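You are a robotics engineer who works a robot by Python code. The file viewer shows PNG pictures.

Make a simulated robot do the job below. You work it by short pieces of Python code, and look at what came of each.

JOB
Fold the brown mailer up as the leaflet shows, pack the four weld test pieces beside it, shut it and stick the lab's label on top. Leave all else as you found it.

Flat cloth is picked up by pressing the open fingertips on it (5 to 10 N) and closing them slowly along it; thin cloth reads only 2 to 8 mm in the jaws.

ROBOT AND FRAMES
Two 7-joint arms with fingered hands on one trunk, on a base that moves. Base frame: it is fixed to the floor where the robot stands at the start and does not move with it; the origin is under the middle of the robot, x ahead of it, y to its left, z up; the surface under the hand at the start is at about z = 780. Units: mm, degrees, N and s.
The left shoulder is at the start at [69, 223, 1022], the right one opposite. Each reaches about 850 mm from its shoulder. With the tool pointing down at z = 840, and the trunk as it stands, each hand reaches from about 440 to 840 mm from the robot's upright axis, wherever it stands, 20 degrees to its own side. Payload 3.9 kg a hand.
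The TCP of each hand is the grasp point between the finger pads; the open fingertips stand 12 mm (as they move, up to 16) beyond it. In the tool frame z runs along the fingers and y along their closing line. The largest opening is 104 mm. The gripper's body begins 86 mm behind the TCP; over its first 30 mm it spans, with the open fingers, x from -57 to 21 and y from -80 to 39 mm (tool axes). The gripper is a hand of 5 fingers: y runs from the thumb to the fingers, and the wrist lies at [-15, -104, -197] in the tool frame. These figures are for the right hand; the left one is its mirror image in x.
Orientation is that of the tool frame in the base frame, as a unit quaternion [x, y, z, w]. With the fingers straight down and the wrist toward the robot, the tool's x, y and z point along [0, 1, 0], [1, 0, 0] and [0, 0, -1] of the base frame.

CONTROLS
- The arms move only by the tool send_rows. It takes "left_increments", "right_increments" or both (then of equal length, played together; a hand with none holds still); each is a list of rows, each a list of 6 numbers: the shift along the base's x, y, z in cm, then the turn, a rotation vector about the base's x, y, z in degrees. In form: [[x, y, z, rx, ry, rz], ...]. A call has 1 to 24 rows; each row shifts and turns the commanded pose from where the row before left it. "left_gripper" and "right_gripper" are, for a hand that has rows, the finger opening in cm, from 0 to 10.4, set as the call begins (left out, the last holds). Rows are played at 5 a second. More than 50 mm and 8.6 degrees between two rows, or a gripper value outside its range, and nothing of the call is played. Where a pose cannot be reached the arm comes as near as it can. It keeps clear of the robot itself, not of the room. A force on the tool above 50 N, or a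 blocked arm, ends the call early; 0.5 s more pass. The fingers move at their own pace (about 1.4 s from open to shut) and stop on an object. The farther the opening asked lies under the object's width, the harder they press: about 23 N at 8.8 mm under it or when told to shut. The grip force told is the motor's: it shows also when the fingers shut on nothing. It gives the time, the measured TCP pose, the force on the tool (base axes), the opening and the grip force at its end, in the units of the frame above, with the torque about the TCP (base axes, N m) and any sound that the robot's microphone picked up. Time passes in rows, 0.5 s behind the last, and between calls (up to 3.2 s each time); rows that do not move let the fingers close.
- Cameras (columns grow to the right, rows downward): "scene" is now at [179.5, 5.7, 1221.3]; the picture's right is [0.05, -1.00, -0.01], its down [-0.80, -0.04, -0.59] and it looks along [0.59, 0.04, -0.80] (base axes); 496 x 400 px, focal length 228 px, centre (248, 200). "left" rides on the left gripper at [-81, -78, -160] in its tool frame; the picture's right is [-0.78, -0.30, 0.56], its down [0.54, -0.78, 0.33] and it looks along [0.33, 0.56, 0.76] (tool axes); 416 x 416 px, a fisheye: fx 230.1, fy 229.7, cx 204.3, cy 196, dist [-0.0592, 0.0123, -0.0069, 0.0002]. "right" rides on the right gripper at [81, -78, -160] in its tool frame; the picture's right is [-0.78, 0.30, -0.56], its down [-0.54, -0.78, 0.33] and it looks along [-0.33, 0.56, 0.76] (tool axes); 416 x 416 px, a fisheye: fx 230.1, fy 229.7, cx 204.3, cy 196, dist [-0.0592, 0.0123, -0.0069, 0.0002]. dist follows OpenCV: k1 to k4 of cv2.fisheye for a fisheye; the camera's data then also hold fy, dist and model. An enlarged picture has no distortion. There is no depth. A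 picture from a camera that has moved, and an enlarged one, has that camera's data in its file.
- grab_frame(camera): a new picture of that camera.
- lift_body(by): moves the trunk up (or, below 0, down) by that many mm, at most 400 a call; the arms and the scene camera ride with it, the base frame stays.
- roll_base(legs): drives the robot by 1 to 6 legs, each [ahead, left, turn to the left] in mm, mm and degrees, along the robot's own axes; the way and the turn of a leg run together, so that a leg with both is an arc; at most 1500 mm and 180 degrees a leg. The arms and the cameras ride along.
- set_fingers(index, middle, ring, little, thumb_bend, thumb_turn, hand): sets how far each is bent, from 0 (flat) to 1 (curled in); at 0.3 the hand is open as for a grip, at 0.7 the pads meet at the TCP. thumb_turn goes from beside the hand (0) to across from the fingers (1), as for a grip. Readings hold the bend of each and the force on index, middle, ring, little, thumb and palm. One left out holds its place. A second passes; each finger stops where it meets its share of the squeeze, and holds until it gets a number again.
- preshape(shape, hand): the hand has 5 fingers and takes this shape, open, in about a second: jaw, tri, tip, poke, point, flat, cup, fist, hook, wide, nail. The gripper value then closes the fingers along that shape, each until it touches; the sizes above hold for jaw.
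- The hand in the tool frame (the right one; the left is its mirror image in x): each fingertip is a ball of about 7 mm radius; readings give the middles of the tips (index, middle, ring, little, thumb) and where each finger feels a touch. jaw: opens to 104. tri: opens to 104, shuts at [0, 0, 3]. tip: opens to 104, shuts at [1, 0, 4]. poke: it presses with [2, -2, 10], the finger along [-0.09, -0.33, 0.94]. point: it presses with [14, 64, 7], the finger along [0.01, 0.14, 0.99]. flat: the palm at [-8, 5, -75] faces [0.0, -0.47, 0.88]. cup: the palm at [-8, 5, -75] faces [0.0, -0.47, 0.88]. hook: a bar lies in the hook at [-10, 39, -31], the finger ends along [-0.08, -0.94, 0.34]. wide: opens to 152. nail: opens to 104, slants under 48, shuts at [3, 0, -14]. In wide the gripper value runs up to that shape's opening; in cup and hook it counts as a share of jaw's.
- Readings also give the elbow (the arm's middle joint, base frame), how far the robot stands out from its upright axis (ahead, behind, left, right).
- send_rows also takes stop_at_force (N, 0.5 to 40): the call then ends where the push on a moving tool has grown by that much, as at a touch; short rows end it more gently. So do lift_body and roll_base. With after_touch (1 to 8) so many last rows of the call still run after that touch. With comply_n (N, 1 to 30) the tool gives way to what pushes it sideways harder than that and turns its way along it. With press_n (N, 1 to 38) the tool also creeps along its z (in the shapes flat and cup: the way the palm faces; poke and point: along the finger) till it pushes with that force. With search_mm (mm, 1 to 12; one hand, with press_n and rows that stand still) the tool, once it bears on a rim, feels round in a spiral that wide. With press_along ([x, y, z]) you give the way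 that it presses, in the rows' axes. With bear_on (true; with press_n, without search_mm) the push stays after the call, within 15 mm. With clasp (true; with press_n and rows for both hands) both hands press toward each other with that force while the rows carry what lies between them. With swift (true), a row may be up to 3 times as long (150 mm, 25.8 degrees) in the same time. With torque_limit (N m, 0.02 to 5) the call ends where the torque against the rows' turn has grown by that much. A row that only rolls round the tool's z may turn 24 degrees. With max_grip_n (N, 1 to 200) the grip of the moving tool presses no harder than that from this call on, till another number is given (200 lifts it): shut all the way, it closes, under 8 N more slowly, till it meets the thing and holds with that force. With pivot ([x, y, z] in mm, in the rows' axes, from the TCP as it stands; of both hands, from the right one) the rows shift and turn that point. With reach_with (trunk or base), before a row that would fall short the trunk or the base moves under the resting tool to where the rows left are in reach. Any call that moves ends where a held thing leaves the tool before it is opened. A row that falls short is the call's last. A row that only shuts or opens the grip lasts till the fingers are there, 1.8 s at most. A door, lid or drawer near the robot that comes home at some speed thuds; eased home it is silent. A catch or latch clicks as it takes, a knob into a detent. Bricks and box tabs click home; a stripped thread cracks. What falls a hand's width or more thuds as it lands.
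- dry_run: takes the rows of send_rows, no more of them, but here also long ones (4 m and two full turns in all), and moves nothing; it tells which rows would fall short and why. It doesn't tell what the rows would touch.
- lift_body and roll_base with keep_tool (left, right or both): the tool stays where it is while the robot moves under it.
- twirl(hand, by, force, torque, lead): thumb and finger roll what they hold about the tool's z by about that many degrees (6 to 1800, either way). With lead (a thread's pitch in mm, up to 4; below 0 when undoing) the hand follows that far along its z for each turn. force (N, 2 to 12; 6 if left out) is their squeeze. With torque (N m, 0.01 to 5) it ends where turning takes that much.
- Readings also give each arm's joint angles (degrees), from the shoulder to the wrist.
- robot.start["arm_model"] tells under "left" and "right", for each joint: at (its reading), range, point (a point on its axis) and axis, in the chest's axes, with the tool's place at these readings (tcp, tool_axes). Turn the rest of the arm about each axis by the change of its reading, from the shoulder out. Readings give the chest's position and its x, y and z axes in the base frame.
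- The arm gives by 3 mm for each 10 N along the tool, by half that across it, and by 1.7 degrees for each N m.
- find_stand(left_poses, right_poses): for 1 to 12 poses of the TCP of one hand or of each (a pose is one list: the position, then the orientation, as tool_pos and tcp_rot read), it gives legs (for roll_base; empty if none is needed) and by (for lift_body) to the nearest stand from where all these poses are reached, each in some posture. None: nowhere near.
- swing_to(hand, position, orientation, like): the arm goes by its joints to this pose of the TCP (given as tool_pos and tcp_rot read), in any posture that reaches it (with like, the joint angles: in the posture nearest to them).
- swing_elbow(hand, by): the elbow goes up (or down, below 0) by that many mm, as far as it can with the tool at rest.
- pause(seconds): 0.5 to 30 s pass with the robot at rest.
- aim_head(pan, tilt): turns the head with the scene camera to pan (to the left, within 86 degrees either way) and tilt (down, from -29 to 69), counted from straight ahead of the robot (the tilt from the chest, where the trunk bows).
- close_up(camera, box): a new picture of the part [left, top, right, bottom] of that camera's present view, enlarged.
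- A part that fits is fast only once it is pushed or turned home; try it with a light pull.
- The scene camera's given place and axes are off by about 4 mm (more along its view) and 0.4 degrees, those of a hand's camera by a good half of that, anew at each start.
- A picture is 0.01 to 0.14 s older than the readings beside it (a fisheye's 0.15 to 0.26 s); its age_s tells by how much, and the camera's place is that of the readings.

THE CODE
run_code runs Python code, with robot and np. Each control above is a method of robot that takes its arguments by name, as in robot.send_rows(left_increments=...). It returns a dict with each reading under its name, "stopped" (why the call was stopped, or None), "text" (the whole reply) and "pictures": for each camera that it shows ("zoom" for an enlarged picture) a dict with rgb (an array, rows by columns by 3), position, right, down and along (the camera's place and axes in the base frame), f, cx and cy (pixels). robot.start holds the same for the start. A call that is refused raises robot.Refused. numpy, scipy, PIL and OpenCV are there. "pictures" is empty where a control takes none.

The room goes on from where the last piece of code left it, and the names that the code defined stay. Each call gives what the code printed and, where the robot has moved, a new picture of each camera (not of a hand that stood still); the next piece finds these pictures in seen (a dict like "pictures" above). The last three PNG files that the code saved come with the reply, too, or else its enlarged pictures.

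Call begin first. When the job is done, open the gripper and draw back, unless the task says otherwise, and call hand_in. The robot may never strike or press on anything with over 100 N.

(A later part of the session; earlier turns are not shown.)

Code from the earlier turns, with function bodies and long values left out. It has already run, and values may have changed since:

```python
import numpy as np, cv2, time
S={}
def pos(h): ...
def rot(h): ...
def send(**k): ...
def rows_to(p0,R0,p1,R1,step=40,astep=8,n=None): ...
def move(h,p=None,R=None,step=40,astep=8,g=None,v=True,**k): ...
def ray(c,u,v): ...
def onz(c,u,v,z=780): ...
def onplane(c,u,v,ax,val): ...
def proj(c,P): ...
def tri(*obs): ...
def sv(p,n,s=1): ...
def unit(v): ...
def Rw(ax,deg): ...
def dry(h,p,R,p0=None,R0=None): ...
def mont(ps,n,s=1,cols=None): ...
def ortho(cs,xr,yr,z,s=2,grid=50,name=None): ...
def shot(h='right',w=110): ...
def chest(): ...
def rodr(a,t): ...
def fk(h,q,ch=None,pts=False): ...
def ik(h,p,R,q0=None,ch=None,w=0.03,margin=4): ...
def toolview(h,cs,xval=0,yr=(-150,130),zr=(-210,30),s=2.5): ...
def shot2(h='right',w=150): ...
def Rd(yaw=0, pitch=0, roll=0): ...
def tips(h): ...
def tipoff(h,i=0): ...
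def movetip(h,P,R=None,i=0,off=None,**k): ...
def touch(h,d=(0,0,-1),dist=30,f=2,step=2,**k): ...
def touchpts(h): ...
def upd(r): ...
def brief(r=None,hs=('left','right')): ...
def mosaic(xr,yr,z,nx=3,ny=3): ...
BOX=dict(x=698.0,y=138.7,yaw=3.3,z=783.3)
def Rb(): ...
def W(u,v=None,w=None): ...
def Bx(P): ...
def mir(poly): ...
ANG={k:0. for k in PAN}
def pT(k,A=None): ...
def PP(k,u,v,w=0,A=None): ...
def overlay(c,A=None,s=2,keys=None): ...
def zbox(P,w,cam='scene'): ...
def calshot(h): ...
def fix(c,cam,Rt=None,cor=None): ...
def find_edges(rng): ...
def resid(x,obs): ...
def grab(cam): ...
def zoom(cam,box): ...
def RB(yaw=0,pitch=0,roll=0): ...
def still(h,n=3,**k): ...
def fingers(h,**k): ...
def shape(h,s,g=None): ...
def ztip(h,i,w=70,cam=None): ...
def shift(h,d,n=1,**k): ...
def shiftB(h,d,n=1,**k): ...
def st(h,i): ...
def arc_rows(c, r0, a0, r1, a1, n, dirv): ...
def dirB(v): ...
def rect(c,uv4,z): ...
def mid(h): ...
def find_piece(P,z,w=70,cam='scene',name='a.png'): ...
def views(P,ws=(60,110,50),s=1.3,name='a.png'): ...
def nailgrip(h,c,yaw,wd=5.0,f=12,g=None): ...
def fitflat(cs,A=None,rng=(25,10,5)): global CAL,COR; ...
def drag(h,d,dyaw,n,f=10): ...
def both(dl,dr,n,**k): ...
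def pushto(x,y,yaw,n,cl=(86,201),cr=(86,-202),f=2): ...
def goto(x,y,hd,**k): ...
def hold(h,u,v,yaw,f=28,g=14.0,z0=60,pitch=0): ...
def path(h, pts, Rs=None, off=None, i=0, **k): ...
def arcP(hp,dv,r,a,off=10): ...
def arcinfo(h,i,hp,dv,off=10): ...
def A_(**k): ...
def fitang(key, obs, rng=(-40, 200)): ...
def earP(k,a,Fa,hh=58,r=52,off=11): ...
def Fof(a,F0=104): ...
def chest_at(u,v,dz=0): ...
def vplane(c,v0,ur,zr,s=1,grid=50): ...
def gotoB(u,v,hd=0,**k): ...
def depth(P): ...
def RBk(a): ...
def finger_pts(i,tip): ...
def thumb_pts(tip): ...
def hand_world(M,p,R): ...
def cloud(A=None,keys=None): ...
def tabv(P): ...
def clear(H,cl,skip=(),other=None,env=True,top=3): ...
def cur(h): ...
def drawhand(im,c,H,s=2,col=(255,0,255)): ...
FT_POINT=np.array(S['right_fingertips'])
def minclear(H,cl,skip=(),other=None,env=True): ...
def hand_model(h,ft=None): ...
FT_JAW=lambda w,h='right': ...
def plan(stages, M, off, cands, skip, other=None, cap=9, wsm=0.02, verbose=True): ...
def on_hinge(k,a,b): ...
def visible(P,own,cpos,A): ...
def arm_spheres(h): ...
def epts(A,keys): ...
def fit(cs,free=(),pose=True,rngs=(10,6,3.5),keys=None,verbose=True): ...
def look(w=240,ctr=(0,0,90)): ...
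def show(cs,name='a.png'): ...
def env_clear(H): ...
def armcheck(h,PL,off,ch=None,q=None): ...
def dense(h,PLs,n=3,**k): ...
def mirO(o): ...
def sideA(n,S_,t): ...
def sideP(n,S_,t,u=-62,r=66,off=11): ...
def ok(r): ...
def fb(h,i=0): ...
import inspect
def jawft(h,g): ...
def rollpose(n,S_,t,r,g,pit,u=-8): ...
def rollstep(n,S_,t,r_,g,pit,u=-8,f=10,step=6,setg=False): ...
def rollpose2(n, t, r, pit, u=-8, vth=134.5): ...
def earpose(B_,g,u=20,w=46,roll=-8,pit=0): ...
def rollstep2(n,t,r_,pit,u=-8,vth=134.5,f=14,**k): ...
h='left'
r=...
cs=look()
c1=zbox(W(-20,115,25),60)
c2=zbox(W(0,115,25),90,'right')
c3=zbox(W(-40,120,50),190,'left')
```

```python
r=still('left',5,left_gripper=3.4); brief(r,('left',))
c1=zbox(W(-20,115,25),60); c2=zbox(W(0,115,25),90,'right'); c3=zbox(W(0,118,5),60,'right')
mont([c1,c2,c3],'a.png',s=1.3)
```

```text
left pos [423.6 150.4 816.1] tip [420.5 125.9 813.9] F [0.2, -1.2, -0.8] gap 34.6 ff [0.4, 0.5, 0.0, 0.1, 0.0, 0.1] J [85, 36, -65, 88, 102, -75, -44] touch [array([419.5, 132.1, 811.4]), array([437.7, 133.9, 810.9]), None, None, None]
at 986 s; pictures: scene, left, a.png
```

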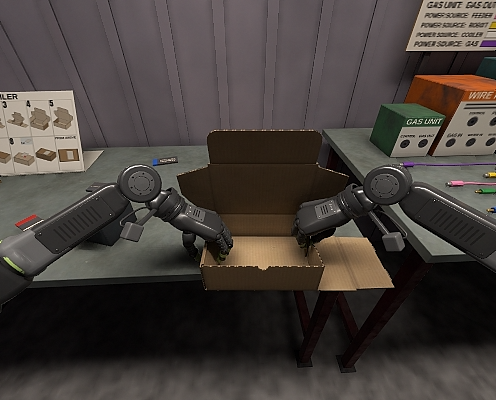

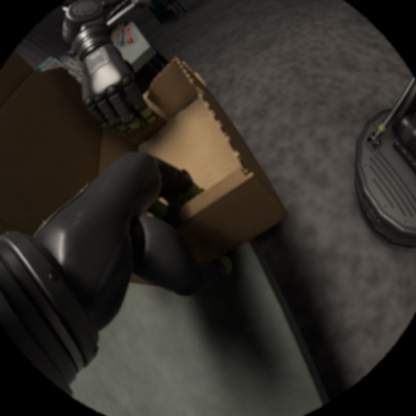

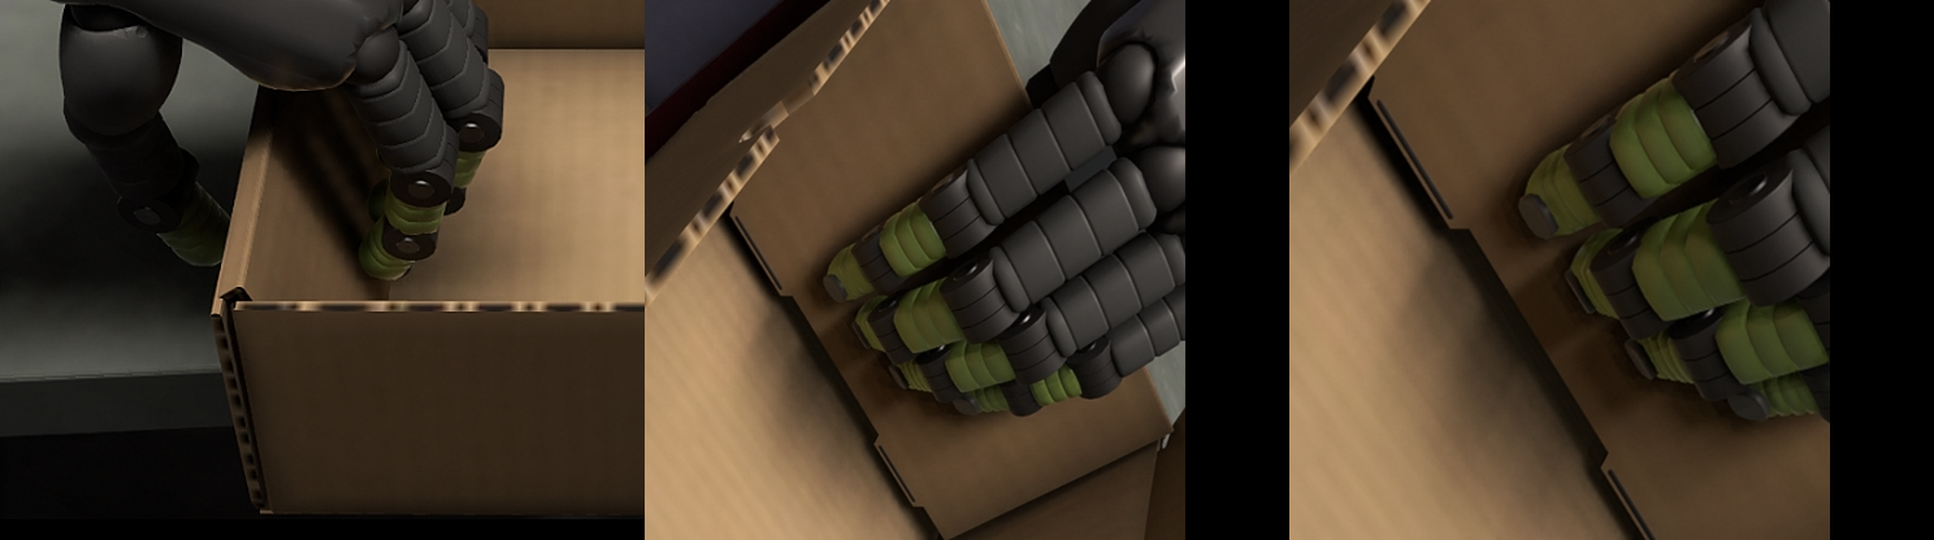

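```python
h='left'
r=shiftB(h,[0,0,-4],2)
r=still(h,6,left_gripper=0.0); brief(r,(h,))
c1=zbox(W(-70,118,75),40); c2=zbox(W(-42,118,2),35,'right'); c3=zbox(W(42,118,2),35,'right')
mont([c1,c2,c3],'a.png',s=1.3)
```

```text
left pos [423.2 150.7 809.3] tip [419.6 134.4 808.5] F [-1.8, 2.3, -0.2] gap 17.2 ff [7.7, 3.8, 0.8, 1.0, 15.3, 0.1] J [84, 36, -65, 88, 102, -74, -44] touch [array([420.2, 138.9, 808.4]), array([435.3, 141.3, 807.2]), array([452.6, 142.9, 810.8]), array([467.2, 143.6, 822.2]), array([422.5, 148.9, 809.1])]
at 989 s; pictures: scene, left, a.png
```

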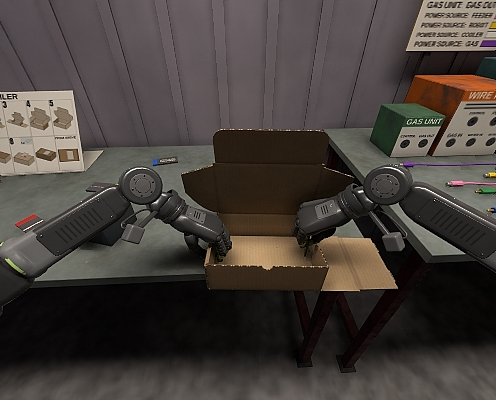

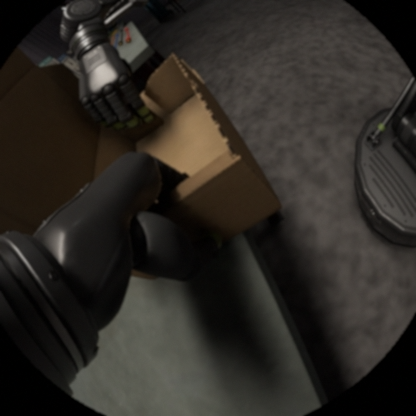

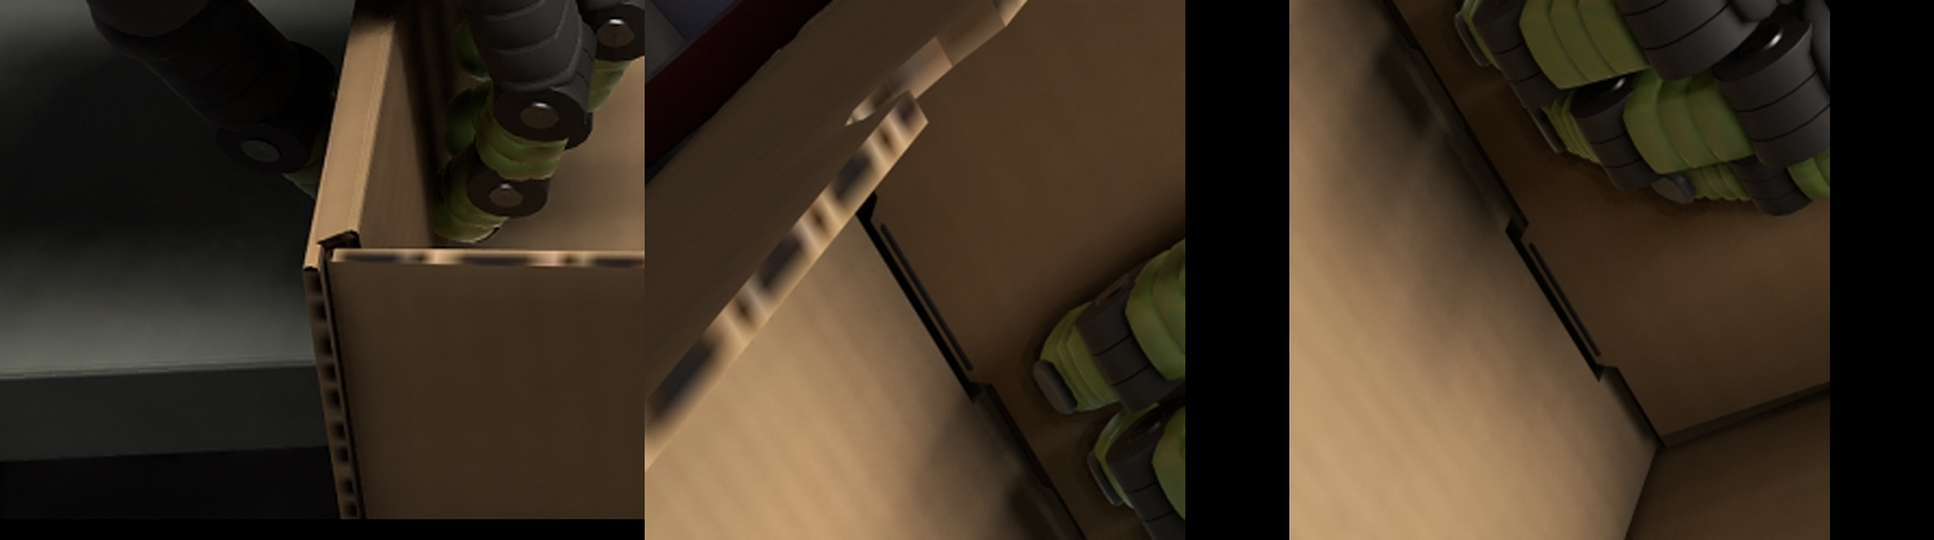

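```python
h='left'
r=still(h,5,left_gripper=0.0); brief(r,(h,)); print(S['left_gripper_force'])
for k in range(3):
    r=shiftB(h,[0,0,-2],2); brief(r,()); print(S['left_finger_gap'],S['left_gripper_force'],end=' '); fb(h,1)
c1=zbox(W(-70,118,75),40); c2=zbox(W(-42,118,2),35,'right'); c3=zbox(W(42,118,2),35,'right')
mont([c1,c2,c3],'a.png',s=1.3)
```

```text
left pos [423.2 150.7 809.3] tip [418.4 134.9 807.4] F [-1.5, 2.7, -0.1] gap 15.6 ff [8.0, 3.8, 1.4, 0.8, 16.2, 0.0] J [84, 36, -65, 88, 102, -75, -44] touch [array([417.6, 140.2, 806.8]), array([435.8, 140.9, 807.6]), array([450.9, 143.1, 810.9]), array([466.9, 145.7, 822.8]), array([422.8, 150. , 809.1])]
23.1
14.5 23.1 tip [ -7.  105.7  25.1] F [-0.6  1.6  0.2] ff [8.0, 4.2, 1.5, 0.8, 15.7, 0.0]
13.7 22.6 tip [ -5.4 107.2  20.8] F [-0.9  2.9  2.9] ff [7.6, 4.9, 1.4, 0.8, 17.1, 0.0]
13.7 22.7 tip [ -5.5 107.2  20.6] F [0.3 0.6 3.6] ff [7.9, 5.2, 1.4, 0.9, 17.0, 0.0]
at 995 s; pictures: scene, left, a.png
```

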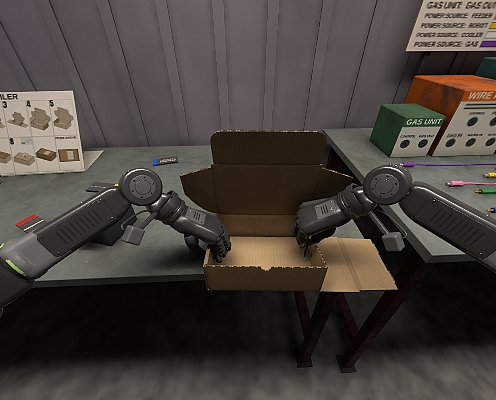

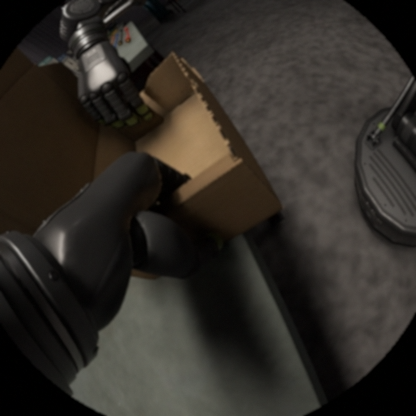

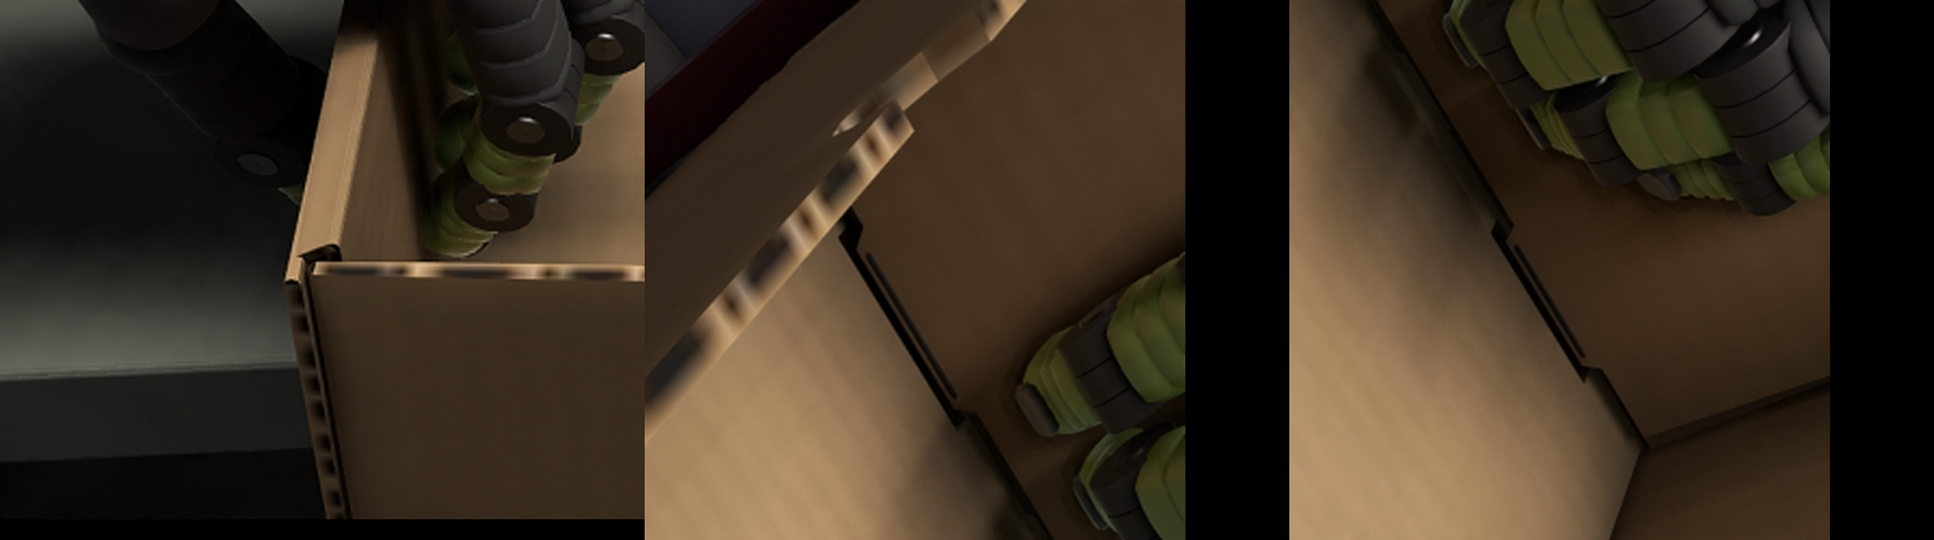

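```python
cs=look(); fit(cs,['F','B','L']); 
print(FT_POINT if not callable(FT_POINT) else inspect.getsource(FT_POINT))
ftp=np.array(FT_POINT('right') if callable(FT_POINT) else FT_POINT,float)
M=hand_model('right',ftp); oth=cur('left'); cl=cloud(); res=[]
for yaw in (0,15,30,45,60):
  for pit in (0,15,30,45):
    for roll in (-15,0,15):
        R=RB(yaw,pit,roll); p=W(-55,118,91)-R.apply(ftp[0]); H=hand_world(M,p,R); q,e=ik('right',p,R)
        c=clear(H,cl,skip=(3,),other=oth,top=2); res.append((c[0][1],yaw,pit,roll,c,e,q.round()))
for x in sorted(res,key=lambda x:-x[0]+x[5]*5)[:12]: print(x)
```

```text
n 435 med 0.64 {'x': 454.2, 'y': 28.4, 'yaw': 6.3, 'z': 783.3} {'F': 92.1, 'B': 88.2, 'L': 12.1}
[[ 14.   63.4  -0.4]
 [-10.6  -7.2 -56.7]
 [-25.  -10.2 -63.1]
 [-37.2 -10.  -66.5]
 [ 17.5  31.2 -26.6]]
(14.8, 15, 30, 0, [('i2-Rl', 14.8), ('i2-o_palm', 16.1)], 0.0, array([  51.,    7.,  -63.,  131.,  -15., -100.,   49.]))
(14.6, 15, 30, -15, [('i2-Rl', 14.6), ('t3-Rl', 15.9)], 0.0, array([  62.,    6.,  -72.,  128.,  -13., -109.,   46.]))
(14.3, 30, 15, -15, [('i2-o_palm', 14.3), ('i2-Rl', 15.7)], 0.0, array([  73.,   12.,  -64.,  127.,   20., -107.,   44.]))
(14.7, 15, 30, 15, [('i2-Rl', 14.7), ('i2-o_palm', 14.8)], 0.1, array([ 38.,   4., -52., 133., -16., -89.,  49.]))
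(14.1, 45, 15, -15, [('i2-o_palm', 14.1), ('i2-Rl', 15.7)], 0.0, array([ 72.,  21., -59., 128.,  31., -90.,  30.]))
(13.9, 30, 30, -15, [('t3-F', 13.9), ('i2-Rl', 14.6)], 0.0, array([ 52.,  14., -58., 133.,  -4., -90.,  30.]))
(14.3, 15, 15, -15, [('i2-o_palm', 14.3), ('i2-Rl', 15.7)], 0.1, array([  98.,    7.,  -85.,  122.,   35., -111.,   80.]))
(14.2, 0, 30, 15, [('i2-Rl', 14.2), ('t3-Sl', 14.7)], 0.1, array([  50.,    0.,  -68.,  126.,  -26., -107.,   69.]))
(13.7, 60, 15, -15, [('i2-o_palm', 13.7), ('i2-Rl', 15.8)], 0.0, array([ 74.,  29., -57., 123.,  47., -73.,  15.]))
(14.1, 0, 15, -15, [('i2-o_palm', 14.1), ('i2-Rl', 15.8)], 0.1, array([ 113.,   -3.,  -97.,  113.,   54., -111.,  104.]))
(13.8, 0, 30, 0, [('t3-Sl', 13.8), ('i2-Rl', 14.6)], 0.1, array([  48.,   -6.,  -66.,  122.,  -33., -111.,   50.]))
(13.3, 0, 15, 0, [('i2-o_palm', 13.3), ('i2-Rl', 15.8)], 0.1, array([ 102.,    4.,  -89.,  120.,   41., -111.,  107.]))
at 995 s; pictures: 1235_zoom.png
```

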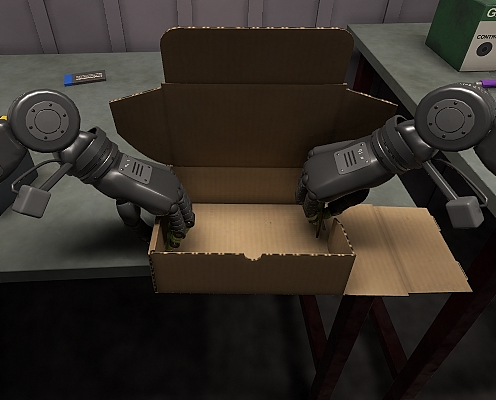

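```python
print(depth(W(-55,118,0)),depth(W(0,0,0)))
shiftB('left',[0,0,2],1); fb('left',1)
d=Rb().apply([30,0,0]); r=both(d,d,8); brief(r)
BOX['x']+=d[0]; BOX['y']+=d[1]
r=still('right',4,right_gripper=3.0); ok(shiftB('right',[-12,0,75],5))
cs=look(); fit(cs,['F','B','L']); show(cs); print(depth(W(-55,118,0)))
```

```text
-20.360446721239963 27.086223369874656
tip [ -7.  110.5  20.7] F [-0.8  0.9  3.2] ff [8.0, 5.7, 1.1, 1.2, 17.1, 0.0]
left pos [451.5 154.  807.9] tip [447.5 139.2 805.5] F [-1.9, 1.0, 2.8] gap 13.2 ff [7.8, 5.5, 1.0, 1.4, 16.8, 0.1] J [85, 32, -65, 79, 102, -76, -50] touch [array([446.5, 143. , 805.9]), array([463.4, 145.5, 806.8]), array([479.6, 146.6, 809.8]), array([495. , 149. , 820.7]), array([450.4, 152.8, 806.6])]
right pos [517.7 -70.6 820.1] tip [516.  -64.9 817.3] F [0.4, -0.4, 0.1] gap 0.4 ff [11.5, 5.9, 0.3, 0.0, 18.2, 0.0] J [88, 42, -68, 84, 100, -67, -60] touch [array([515.7, -68. , 816.4]), array([527.9, -69.3, 819.8]), array([544.6, -72.7, 827.4]), None, array([521.6, -71.5, 817.3])]
n 457 med 0.57 {'x': 488.4, 'y': 32.8, 'yaw': 8.2, 'z': 783.3} {'F': 91.4, 'B': 89.2, 'L': 10.7}
10.172296802832403
at 1001 s; pictures: scene, right, left, a.png
```

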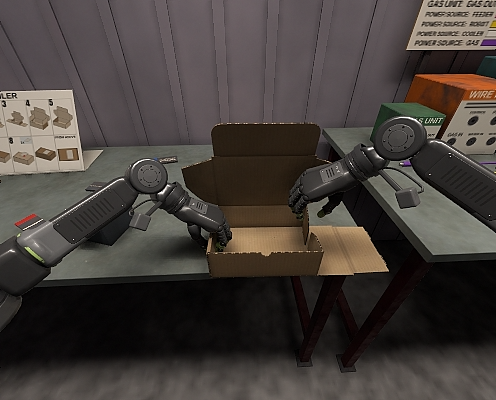

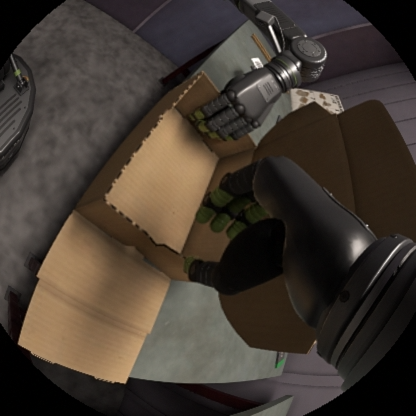

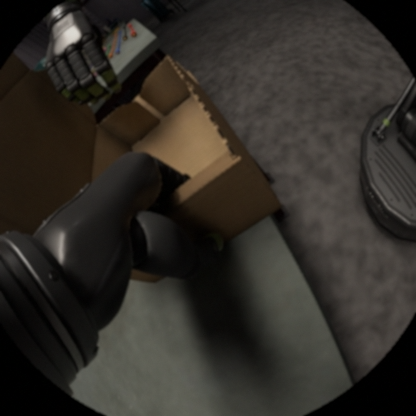

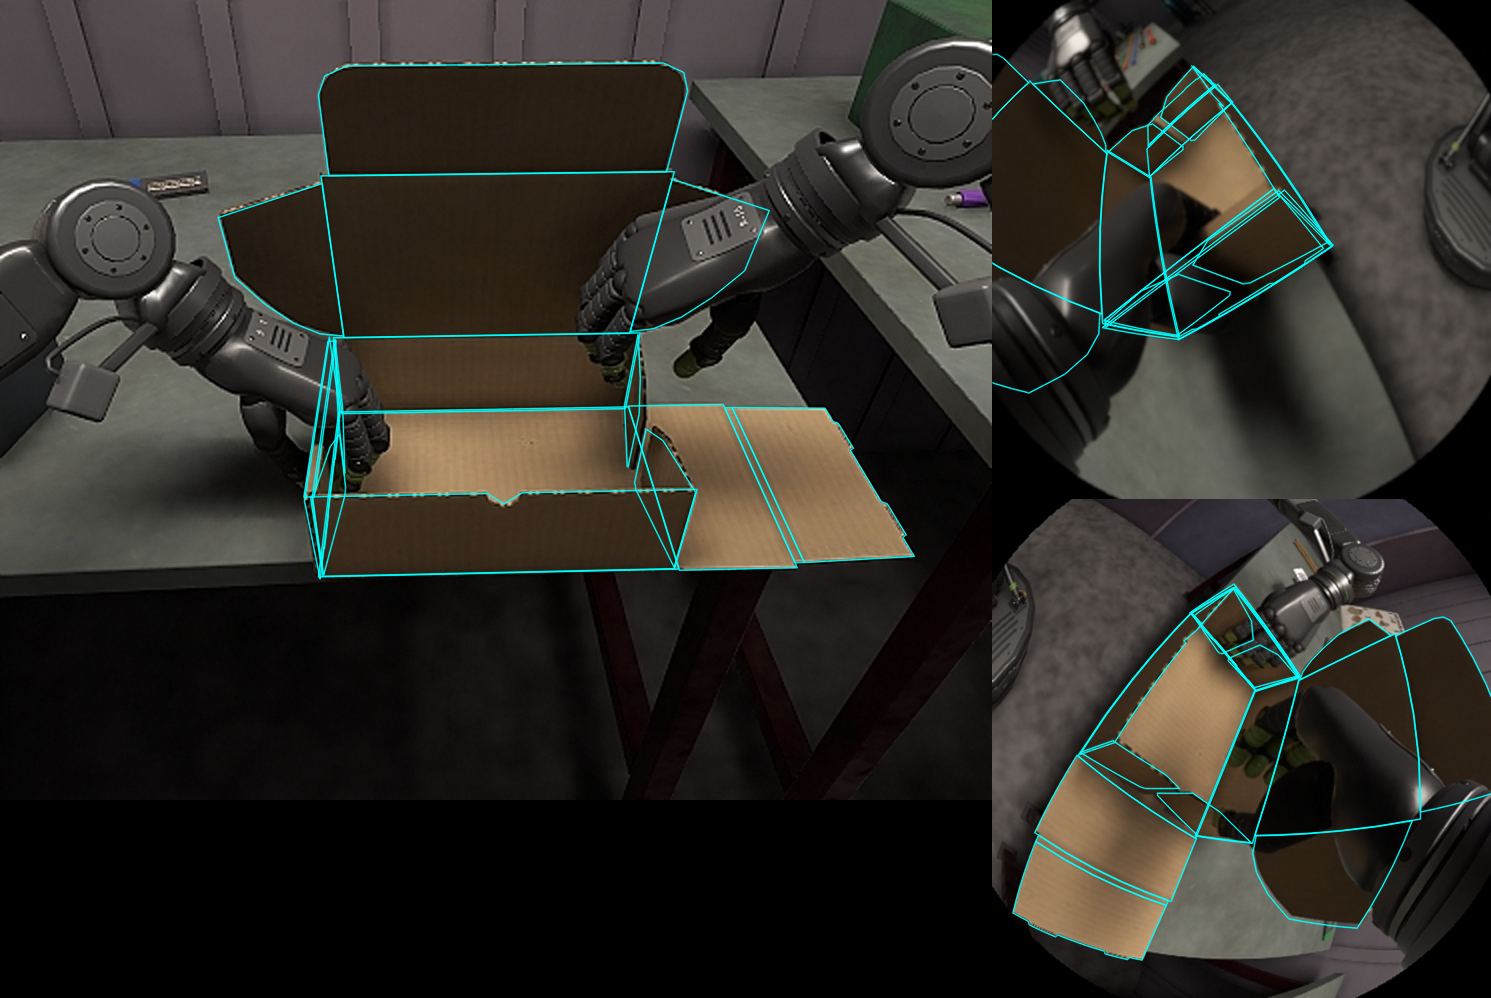

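```python
h='right'
ok(shiftB(h,[-55,20,25],3)); shape(h,'point'); print(tipoff(h,0))
R=RB(58,14,-12)
ok(movetip(h,W(-58,40,125),R,v=False)); ok(movetip(h,W(-54,117.5,100),R,step=12,v=False)); brief(None,(h,)); fb(h,0)
print(clear(cur(h),cloud(),other=cur('left')))
c1=zbox(W(-54,118,88),50); c2=zbox(W(-54,118,88),70,'right'); c3=zbox(W(-54,118,88),100,'left')
mont([c1,c2,c3],'a.png',s=1.3)
```

```text
[14.8 65.9 -2.2]
right pos [408.5  79.9 871.5] tip [417.7 141.6 882.9] F [-0.1, -0.4, -0.9] gap 0.1 ff [0.1, 0.1, 0.0, 0.0, 0.1, 0.1] J [91, 34, -73, 116, 58, -59, 20] touch None
tip [-54.6 117.7  99.6] F [-0.2 -0.4 -0.9] ff [0.1, 0.1, 0.0, 0.0, 0.1, 0.1]
[('i3-Rl', 10.1), ('i2-o_palm', 10.5), ('i2-Rl', 24.5)]
at 1008 s; pictures: scene, right, a.png
```

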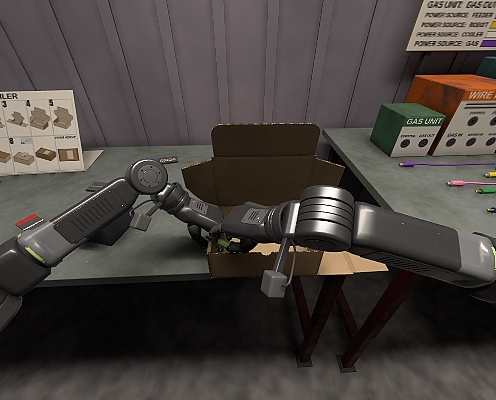

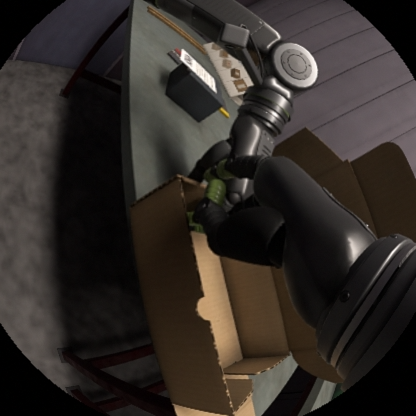

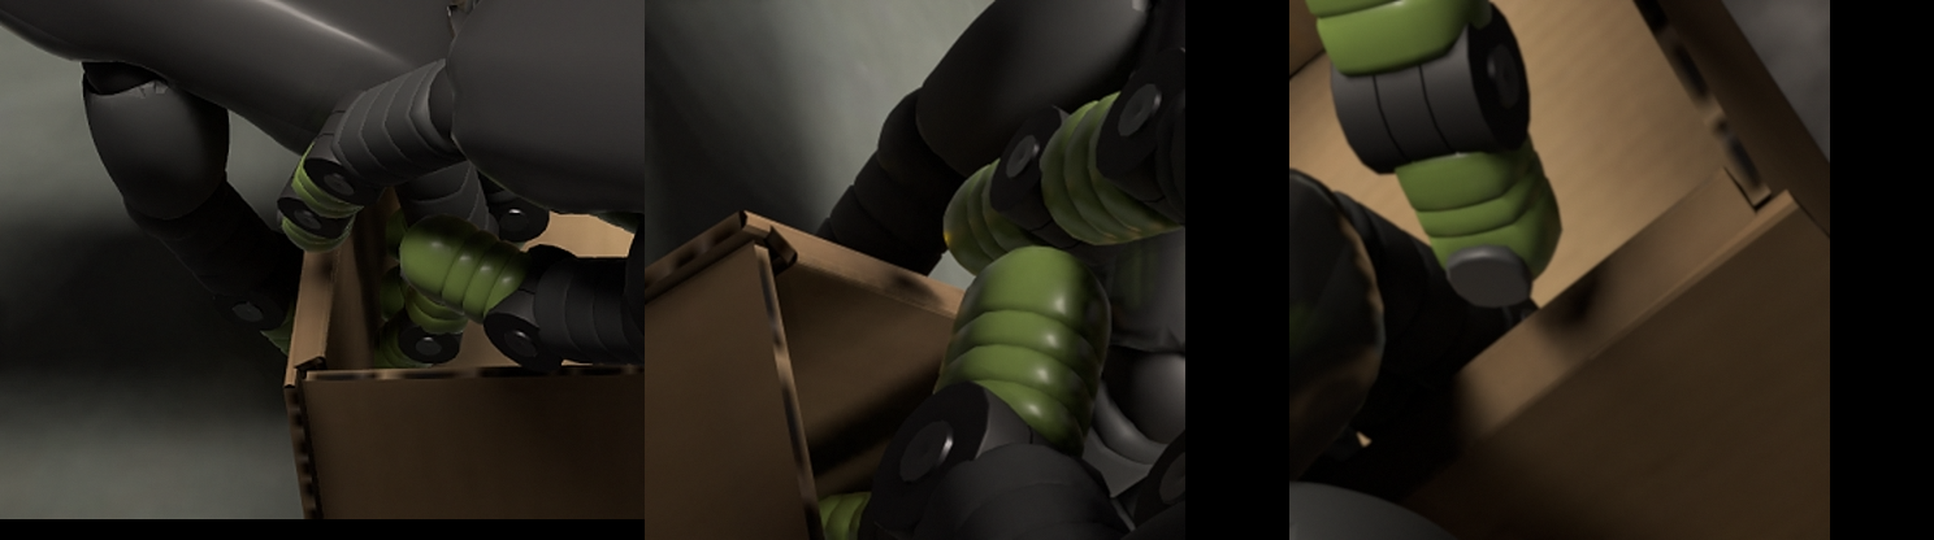

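```python
h='right'
r=touch(h,dist=14,f=2,step=1); brief(r,()); st(h,0)
for k in range(6):
    r=shiftB(h,[0,0,-1.5],2); brief(r,()); st(h,0); 
    if S['right_force'][2]>17 or 'click' in r['text']: break
print(S['left_finger_gap']); fb('left',1)
c1=zbox(W(-54,118,88),50); c2=zbox(W(-54,118,78),70,'right'); c3=zbox(W(-54,118,88),100,'left')
mont([c1,c2,c3],'a.png',s=1.3)
```

```text
| stopped in row 14 (right hand): the force on the tool changed by as much as was asked; the commanded pose now lies on the row's line, as far along as the tool got
tip [-55.2 117.9  89.6] F [-0.4 -0.7  0.9] ff [1.4, 0.1, 0.1, 0.0, 0.1, 0.0] touch rel [ 1.2 -1.4 -5.9]
tip [-54.  118.3  88.8] F [-0.8 -1.2  2.9] ff [2.2, 0.0, 0.0, 0.0, 0.0, 0.0] touch rel [-0.2 -1.3 -5.3]
tip [-53.8 118.3  88.8] F [ 0.2 -1.4  3.8] ff [3.4, 0.0, 0.0, 0.0, 0.0, 0.0] touch rel [-1.6 -0.9 -4.3]
tip [-53.7 118.8  88.7] F [0.2 1.  6.6] ff [5.0, 0.0, 0.1, 0.0, 0.1, 0.1] touch rel [ 0.5 -0.6 -5.9]
tip [-53.8 118.5  89.6] F [-0.9 -0.7  6.7] ff [5.8, 0.1, 0.1, 0.0, 0.0, 0.0] touch rel [-0.5 -1.6 -5.7]
tip [-55.9 119.7  87.7] F [0.4 1.7 6.7] ff [6.6, 0.1, 0.1, 0.0, 0.0, 0.0] touch rel [-0.4 -2.2 -4.1]
tip [-56.1 120.2  87.7] F [-0.3  1.4  7.9] ff [7.8, 0.0, 0.0, 0.1, 0.0, 0.0] touch rel [ 1.4 -3.  -3.1]
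13.3
tip [ -8.  110.1  22.2] F [ 1.2 -1.   0.7] ff [8.4, 5.8, 1.7, 0.8, 16.2, 0.0]
at 1016 s; pictures: scene, right, a.png
```

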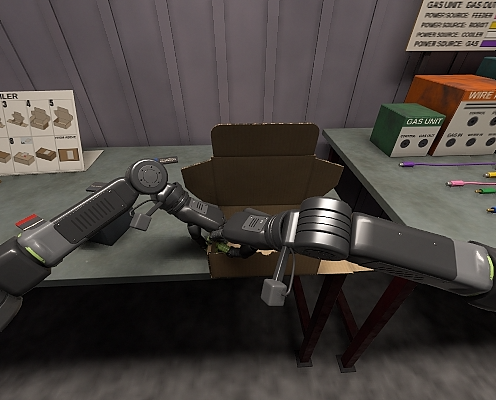

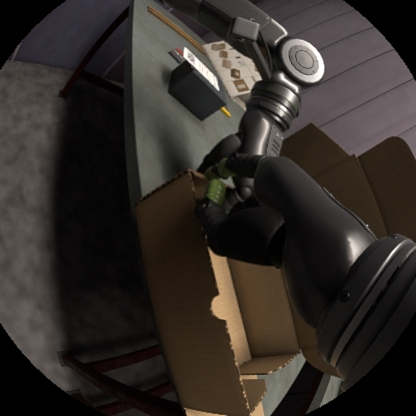

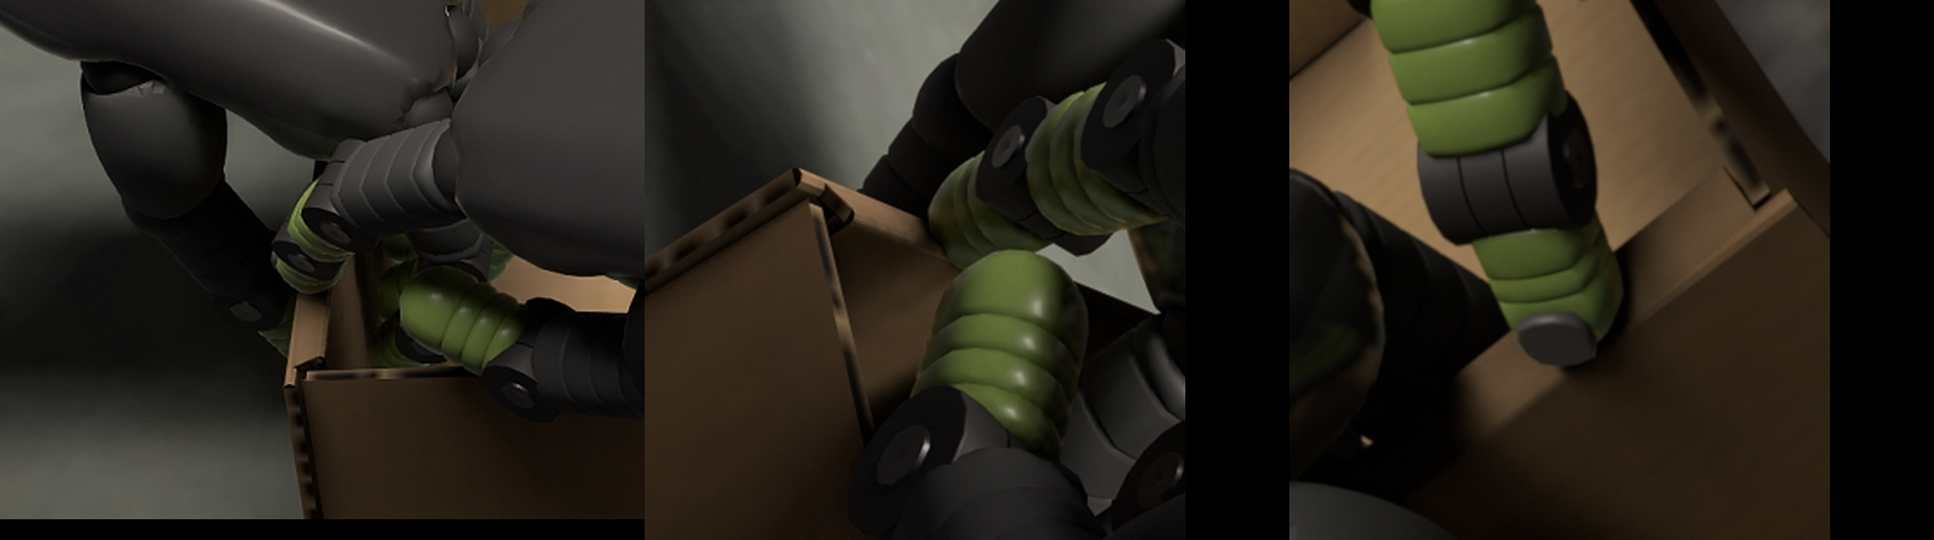

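```python
h='right'
r=still('left',4,left_gripper=0.0,max_grip_n=8); brief(r,()); print(S['left_finger_gap'],S['left_gripper_force']); fb('left',1); st(h,0)
for k in range(7):
    e=Bx(tips(h)[0]); dv=float(np.clip(118-e[1],-1.5,1.0))
    r=shiftB(h,[0,dv,-1.8],2); brief(r,()); st(h,0); 
    if S['right_force'][2]>17 or 'click' in r['text']: break
print(S['left_finger_gap']); fb('left',1)
c1=zbox(W(-64,118,80),40); c2=zbox(W(-64,118,78),70,'right'); c3=zbox(W(-54,118,88),100,'left')
mont([c1,c2,c3],'a.png',s=1.3)
```

```text
12.7 8.3
tip [ -8.7 108.9  23.8] F [ 1.4 -0.2  0.9] ff [2.4, 2.0, 0.2, 0.7, 5.0, 0.1]
tip [-56.3 120.3  87.3] F [0.4 2.6 8.6] ff [8.8, 0.0, 0.0, 0.0, 0.0, 0.1] touch rel [ 1.2 -4.  -3.2]
tip [-54.1 119.9  87.3] F [-0.9  2.2 11.3] ff [10.2, 0.0, 0.0, 0.0, 0.0, 0.0] touch rel [-0.9 -2.2 -3.4]
tip [-55.7 119.7  88.2] F [ 0.7  3.2 11.8] ff [11.9, 0.0, 0.0, 0.0, 0.1, 0.0] touch rel [ 1.4 -1.8 -4.6]
tip [-54.9 119.3  85.8] F [ 0.5  4.5 13.7] ff [13.7, 0.0, 0.0, 0.0, 0.1, 0.1] touch rel [-0.3 -1.7 -3.7]
tip [-53.8 118.3  86.1] F [ 0.1  4.4 15.1] ff [16.1, 0.1, 0.1, 0.0, 0.0, 0.1] touch rel [-1.1 -2.3 -3.8]
tip [-54.9 112.8  86.3] F [-0.3  2.7 17. ] ff [23.9, 0.0, 0.1, 0.1, 0.0, 0.0] touch rel [ 0.8  7.8 -5. ]
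tip [-54.8 112.8  86.2] F [ 0.6  1.7 19.2] ff [25.7, 0.1, 0.0, 0.0, 0.1, 0.1] touch rel [ 0.   7.6 -4.5]
13.6
tip [ -7.6 109.3  21.8] F [ 1.   1.  -0.4] ff [2.0, 1.8, 0.1, 0.7, 4.5, 0.0]
at 1022 s; pictures: scene, right, a.png
```

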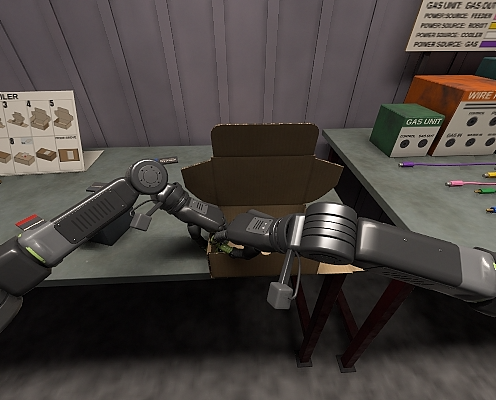

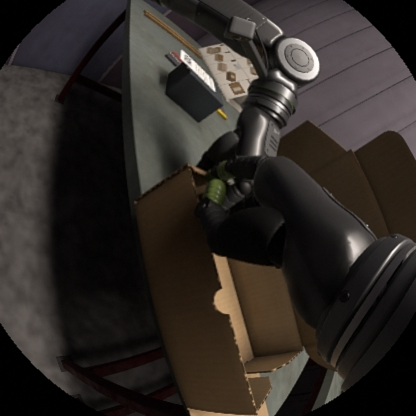

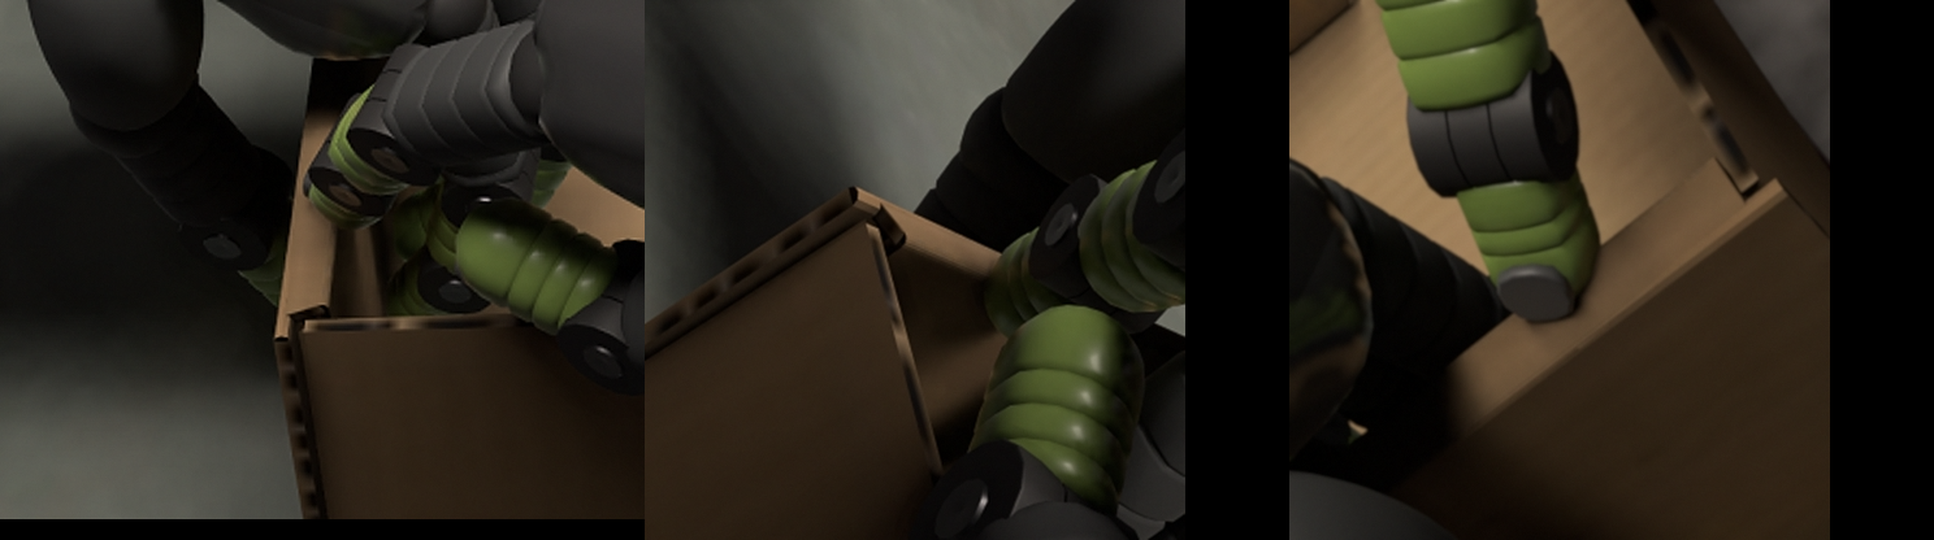

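```python
r=still('left',6,left_gripper=0.0,max_grip_n=200); brief(r,('left',)); print(S['left_finger_gap'],S['left_gripper_force']); fb('left',1); st('right',0)
print([None if t is None else Bx(t).round(1) for t in touchpts('left')])
c1=zbox(W(-64,118,80),40); c2=zbox(W(-64,118,78),70,'right'); c3=zbox(W(20,118,0),40)
mont([c1,c2,c3],'a.png',s=1.3)
```

```text
left pos [451.8 154.  807.5] tip [447.1 139.  804.7] F [2.1, 2.3, -0.7] gap 12.3 ff [8.9, 5.4, 1.7, 1.0, 18.4, 0.1] J [85, 31, -65, 78, 102, -76, -50] touch [array([446. , 143. , 804.2]), array([463.1, 145.9, 806.1]), array([479.6, 147.9, 808. ]), array([494.5, 150.8, 819.4]), array([451.3, 153.1, 804.5])]
12.3 23.0
tip [ -9.6 111.2  22.8] F [ 2.4  2.  -0.7] ff [8.9, 5.4, 1.7, 1.0, 18.4, 0.1]
tip [-54.4 112.2  85.8] F [ 0.2 -0.4 19.8] ff [25.8, 0.1, 0.0, 0.0, 0.0, 0.0] touch rel [-0.2  7.6 -3.7]
[array([-26.4, 115.1,  20.9]), array([ -9. , 115.5,  22.8]), array([  7.6, 115.2,  24.7]), array([ 22.7, 115.9,  36.1]), array([-19.7, 124.3,  21.2])]
at 1023 s; pictures: scene, a.png
```

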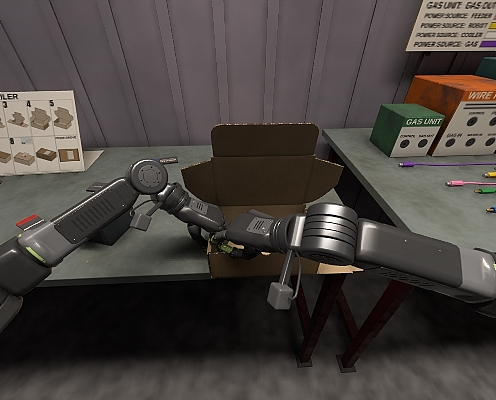

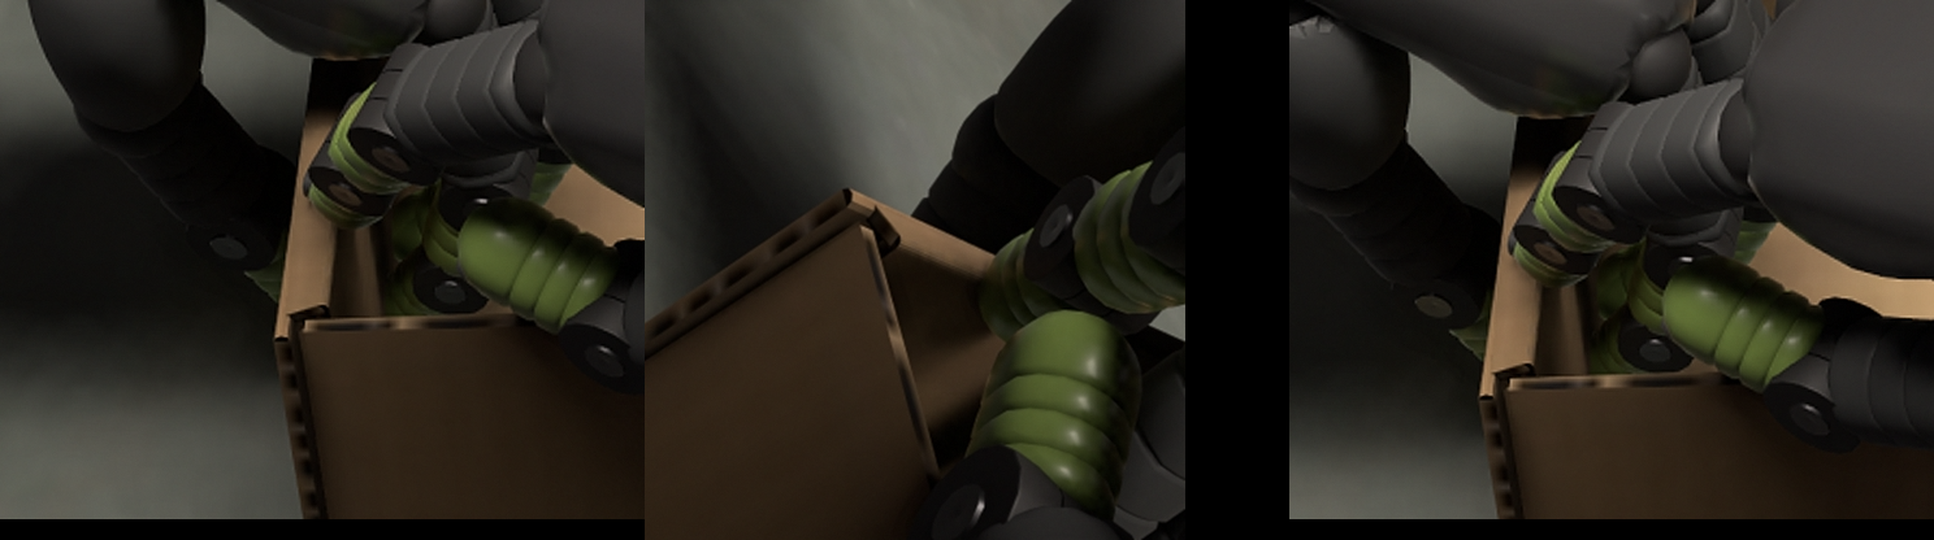

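```python
h='right'
r=still('left',3,left_gripper=0.0,max_grip_n=9); brief(r,())
r=shiftB(h,[0,-2,0],2); brief(r,()); st(h,0)
for k in range(5):
    r=shiftB(h,[0,-.3,-1.5],2); brief(r,()); st(h,0); 
    if S['right_force'][2]>29 or 'click' in r['text'] or Bx(tips(h)[0])[2]<80: break
print(S['left_finger_gap']); fb('left',1)
c1=zbox(W(-74,118,80),25); c2=zbox(W(-74,118,78),40,'right'); c3=zbox(W(-64,118,82),60,'left')
mont([c1,c2,c3],'a.png',s=1.3)
```

```text
tip [-55.  111.7  84.6] F [ 0.9  1.9 18.5] ff [22.9, 0.0, 0.0, 0.0, 0.0, 0.0] touch rel [ 0.2  7.2 -3.3]
tip [-54.1 112.3  84.6] F [-0.3  0.3 19.7] ff [24.3, 0.0, 0.0, 0.0, 0.0, 0.0] touch rel [-0.1  6.5 -2.5]
tip [-54.  111.9  86.7] F [ 0.   1.  21.3] ff [27.0, 0.1, 0.0, 0.0, 0.0, 0.0] touch rel [-0.2  7.  -3.7]
tip [-54.4 111.6  86.1] F [-0.7  0.3 23.5] ff [28.2, 0.0, 0.0, 0.1, 0.0, 0.0] touch rel [ 0.1  7.2 -2.7]
tip [-54.5 111.4  86. ] F [ 0.6  0.6 25.2] ff [29.1, 0.0, 0.0, 0.0, 0.0, 0.0] touch rel [ 0.8  6.7 -3.1]
tip [-55.  112.   84.6] F [-0.7 -0.6 25. ] ff [30.5, 0.0, 0.0, 0.1, 0.1, 0.1] touch rel [ 0.4  7.6 -3.3]
10.2
tip [ -7.9 109.5  21.7] F [1.  0.1 0.2] ff [2.5, 1.8, 0.8, 0.8, 5.9, 0.1]
at 1028 s; pictures: scene, right, a.png
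```

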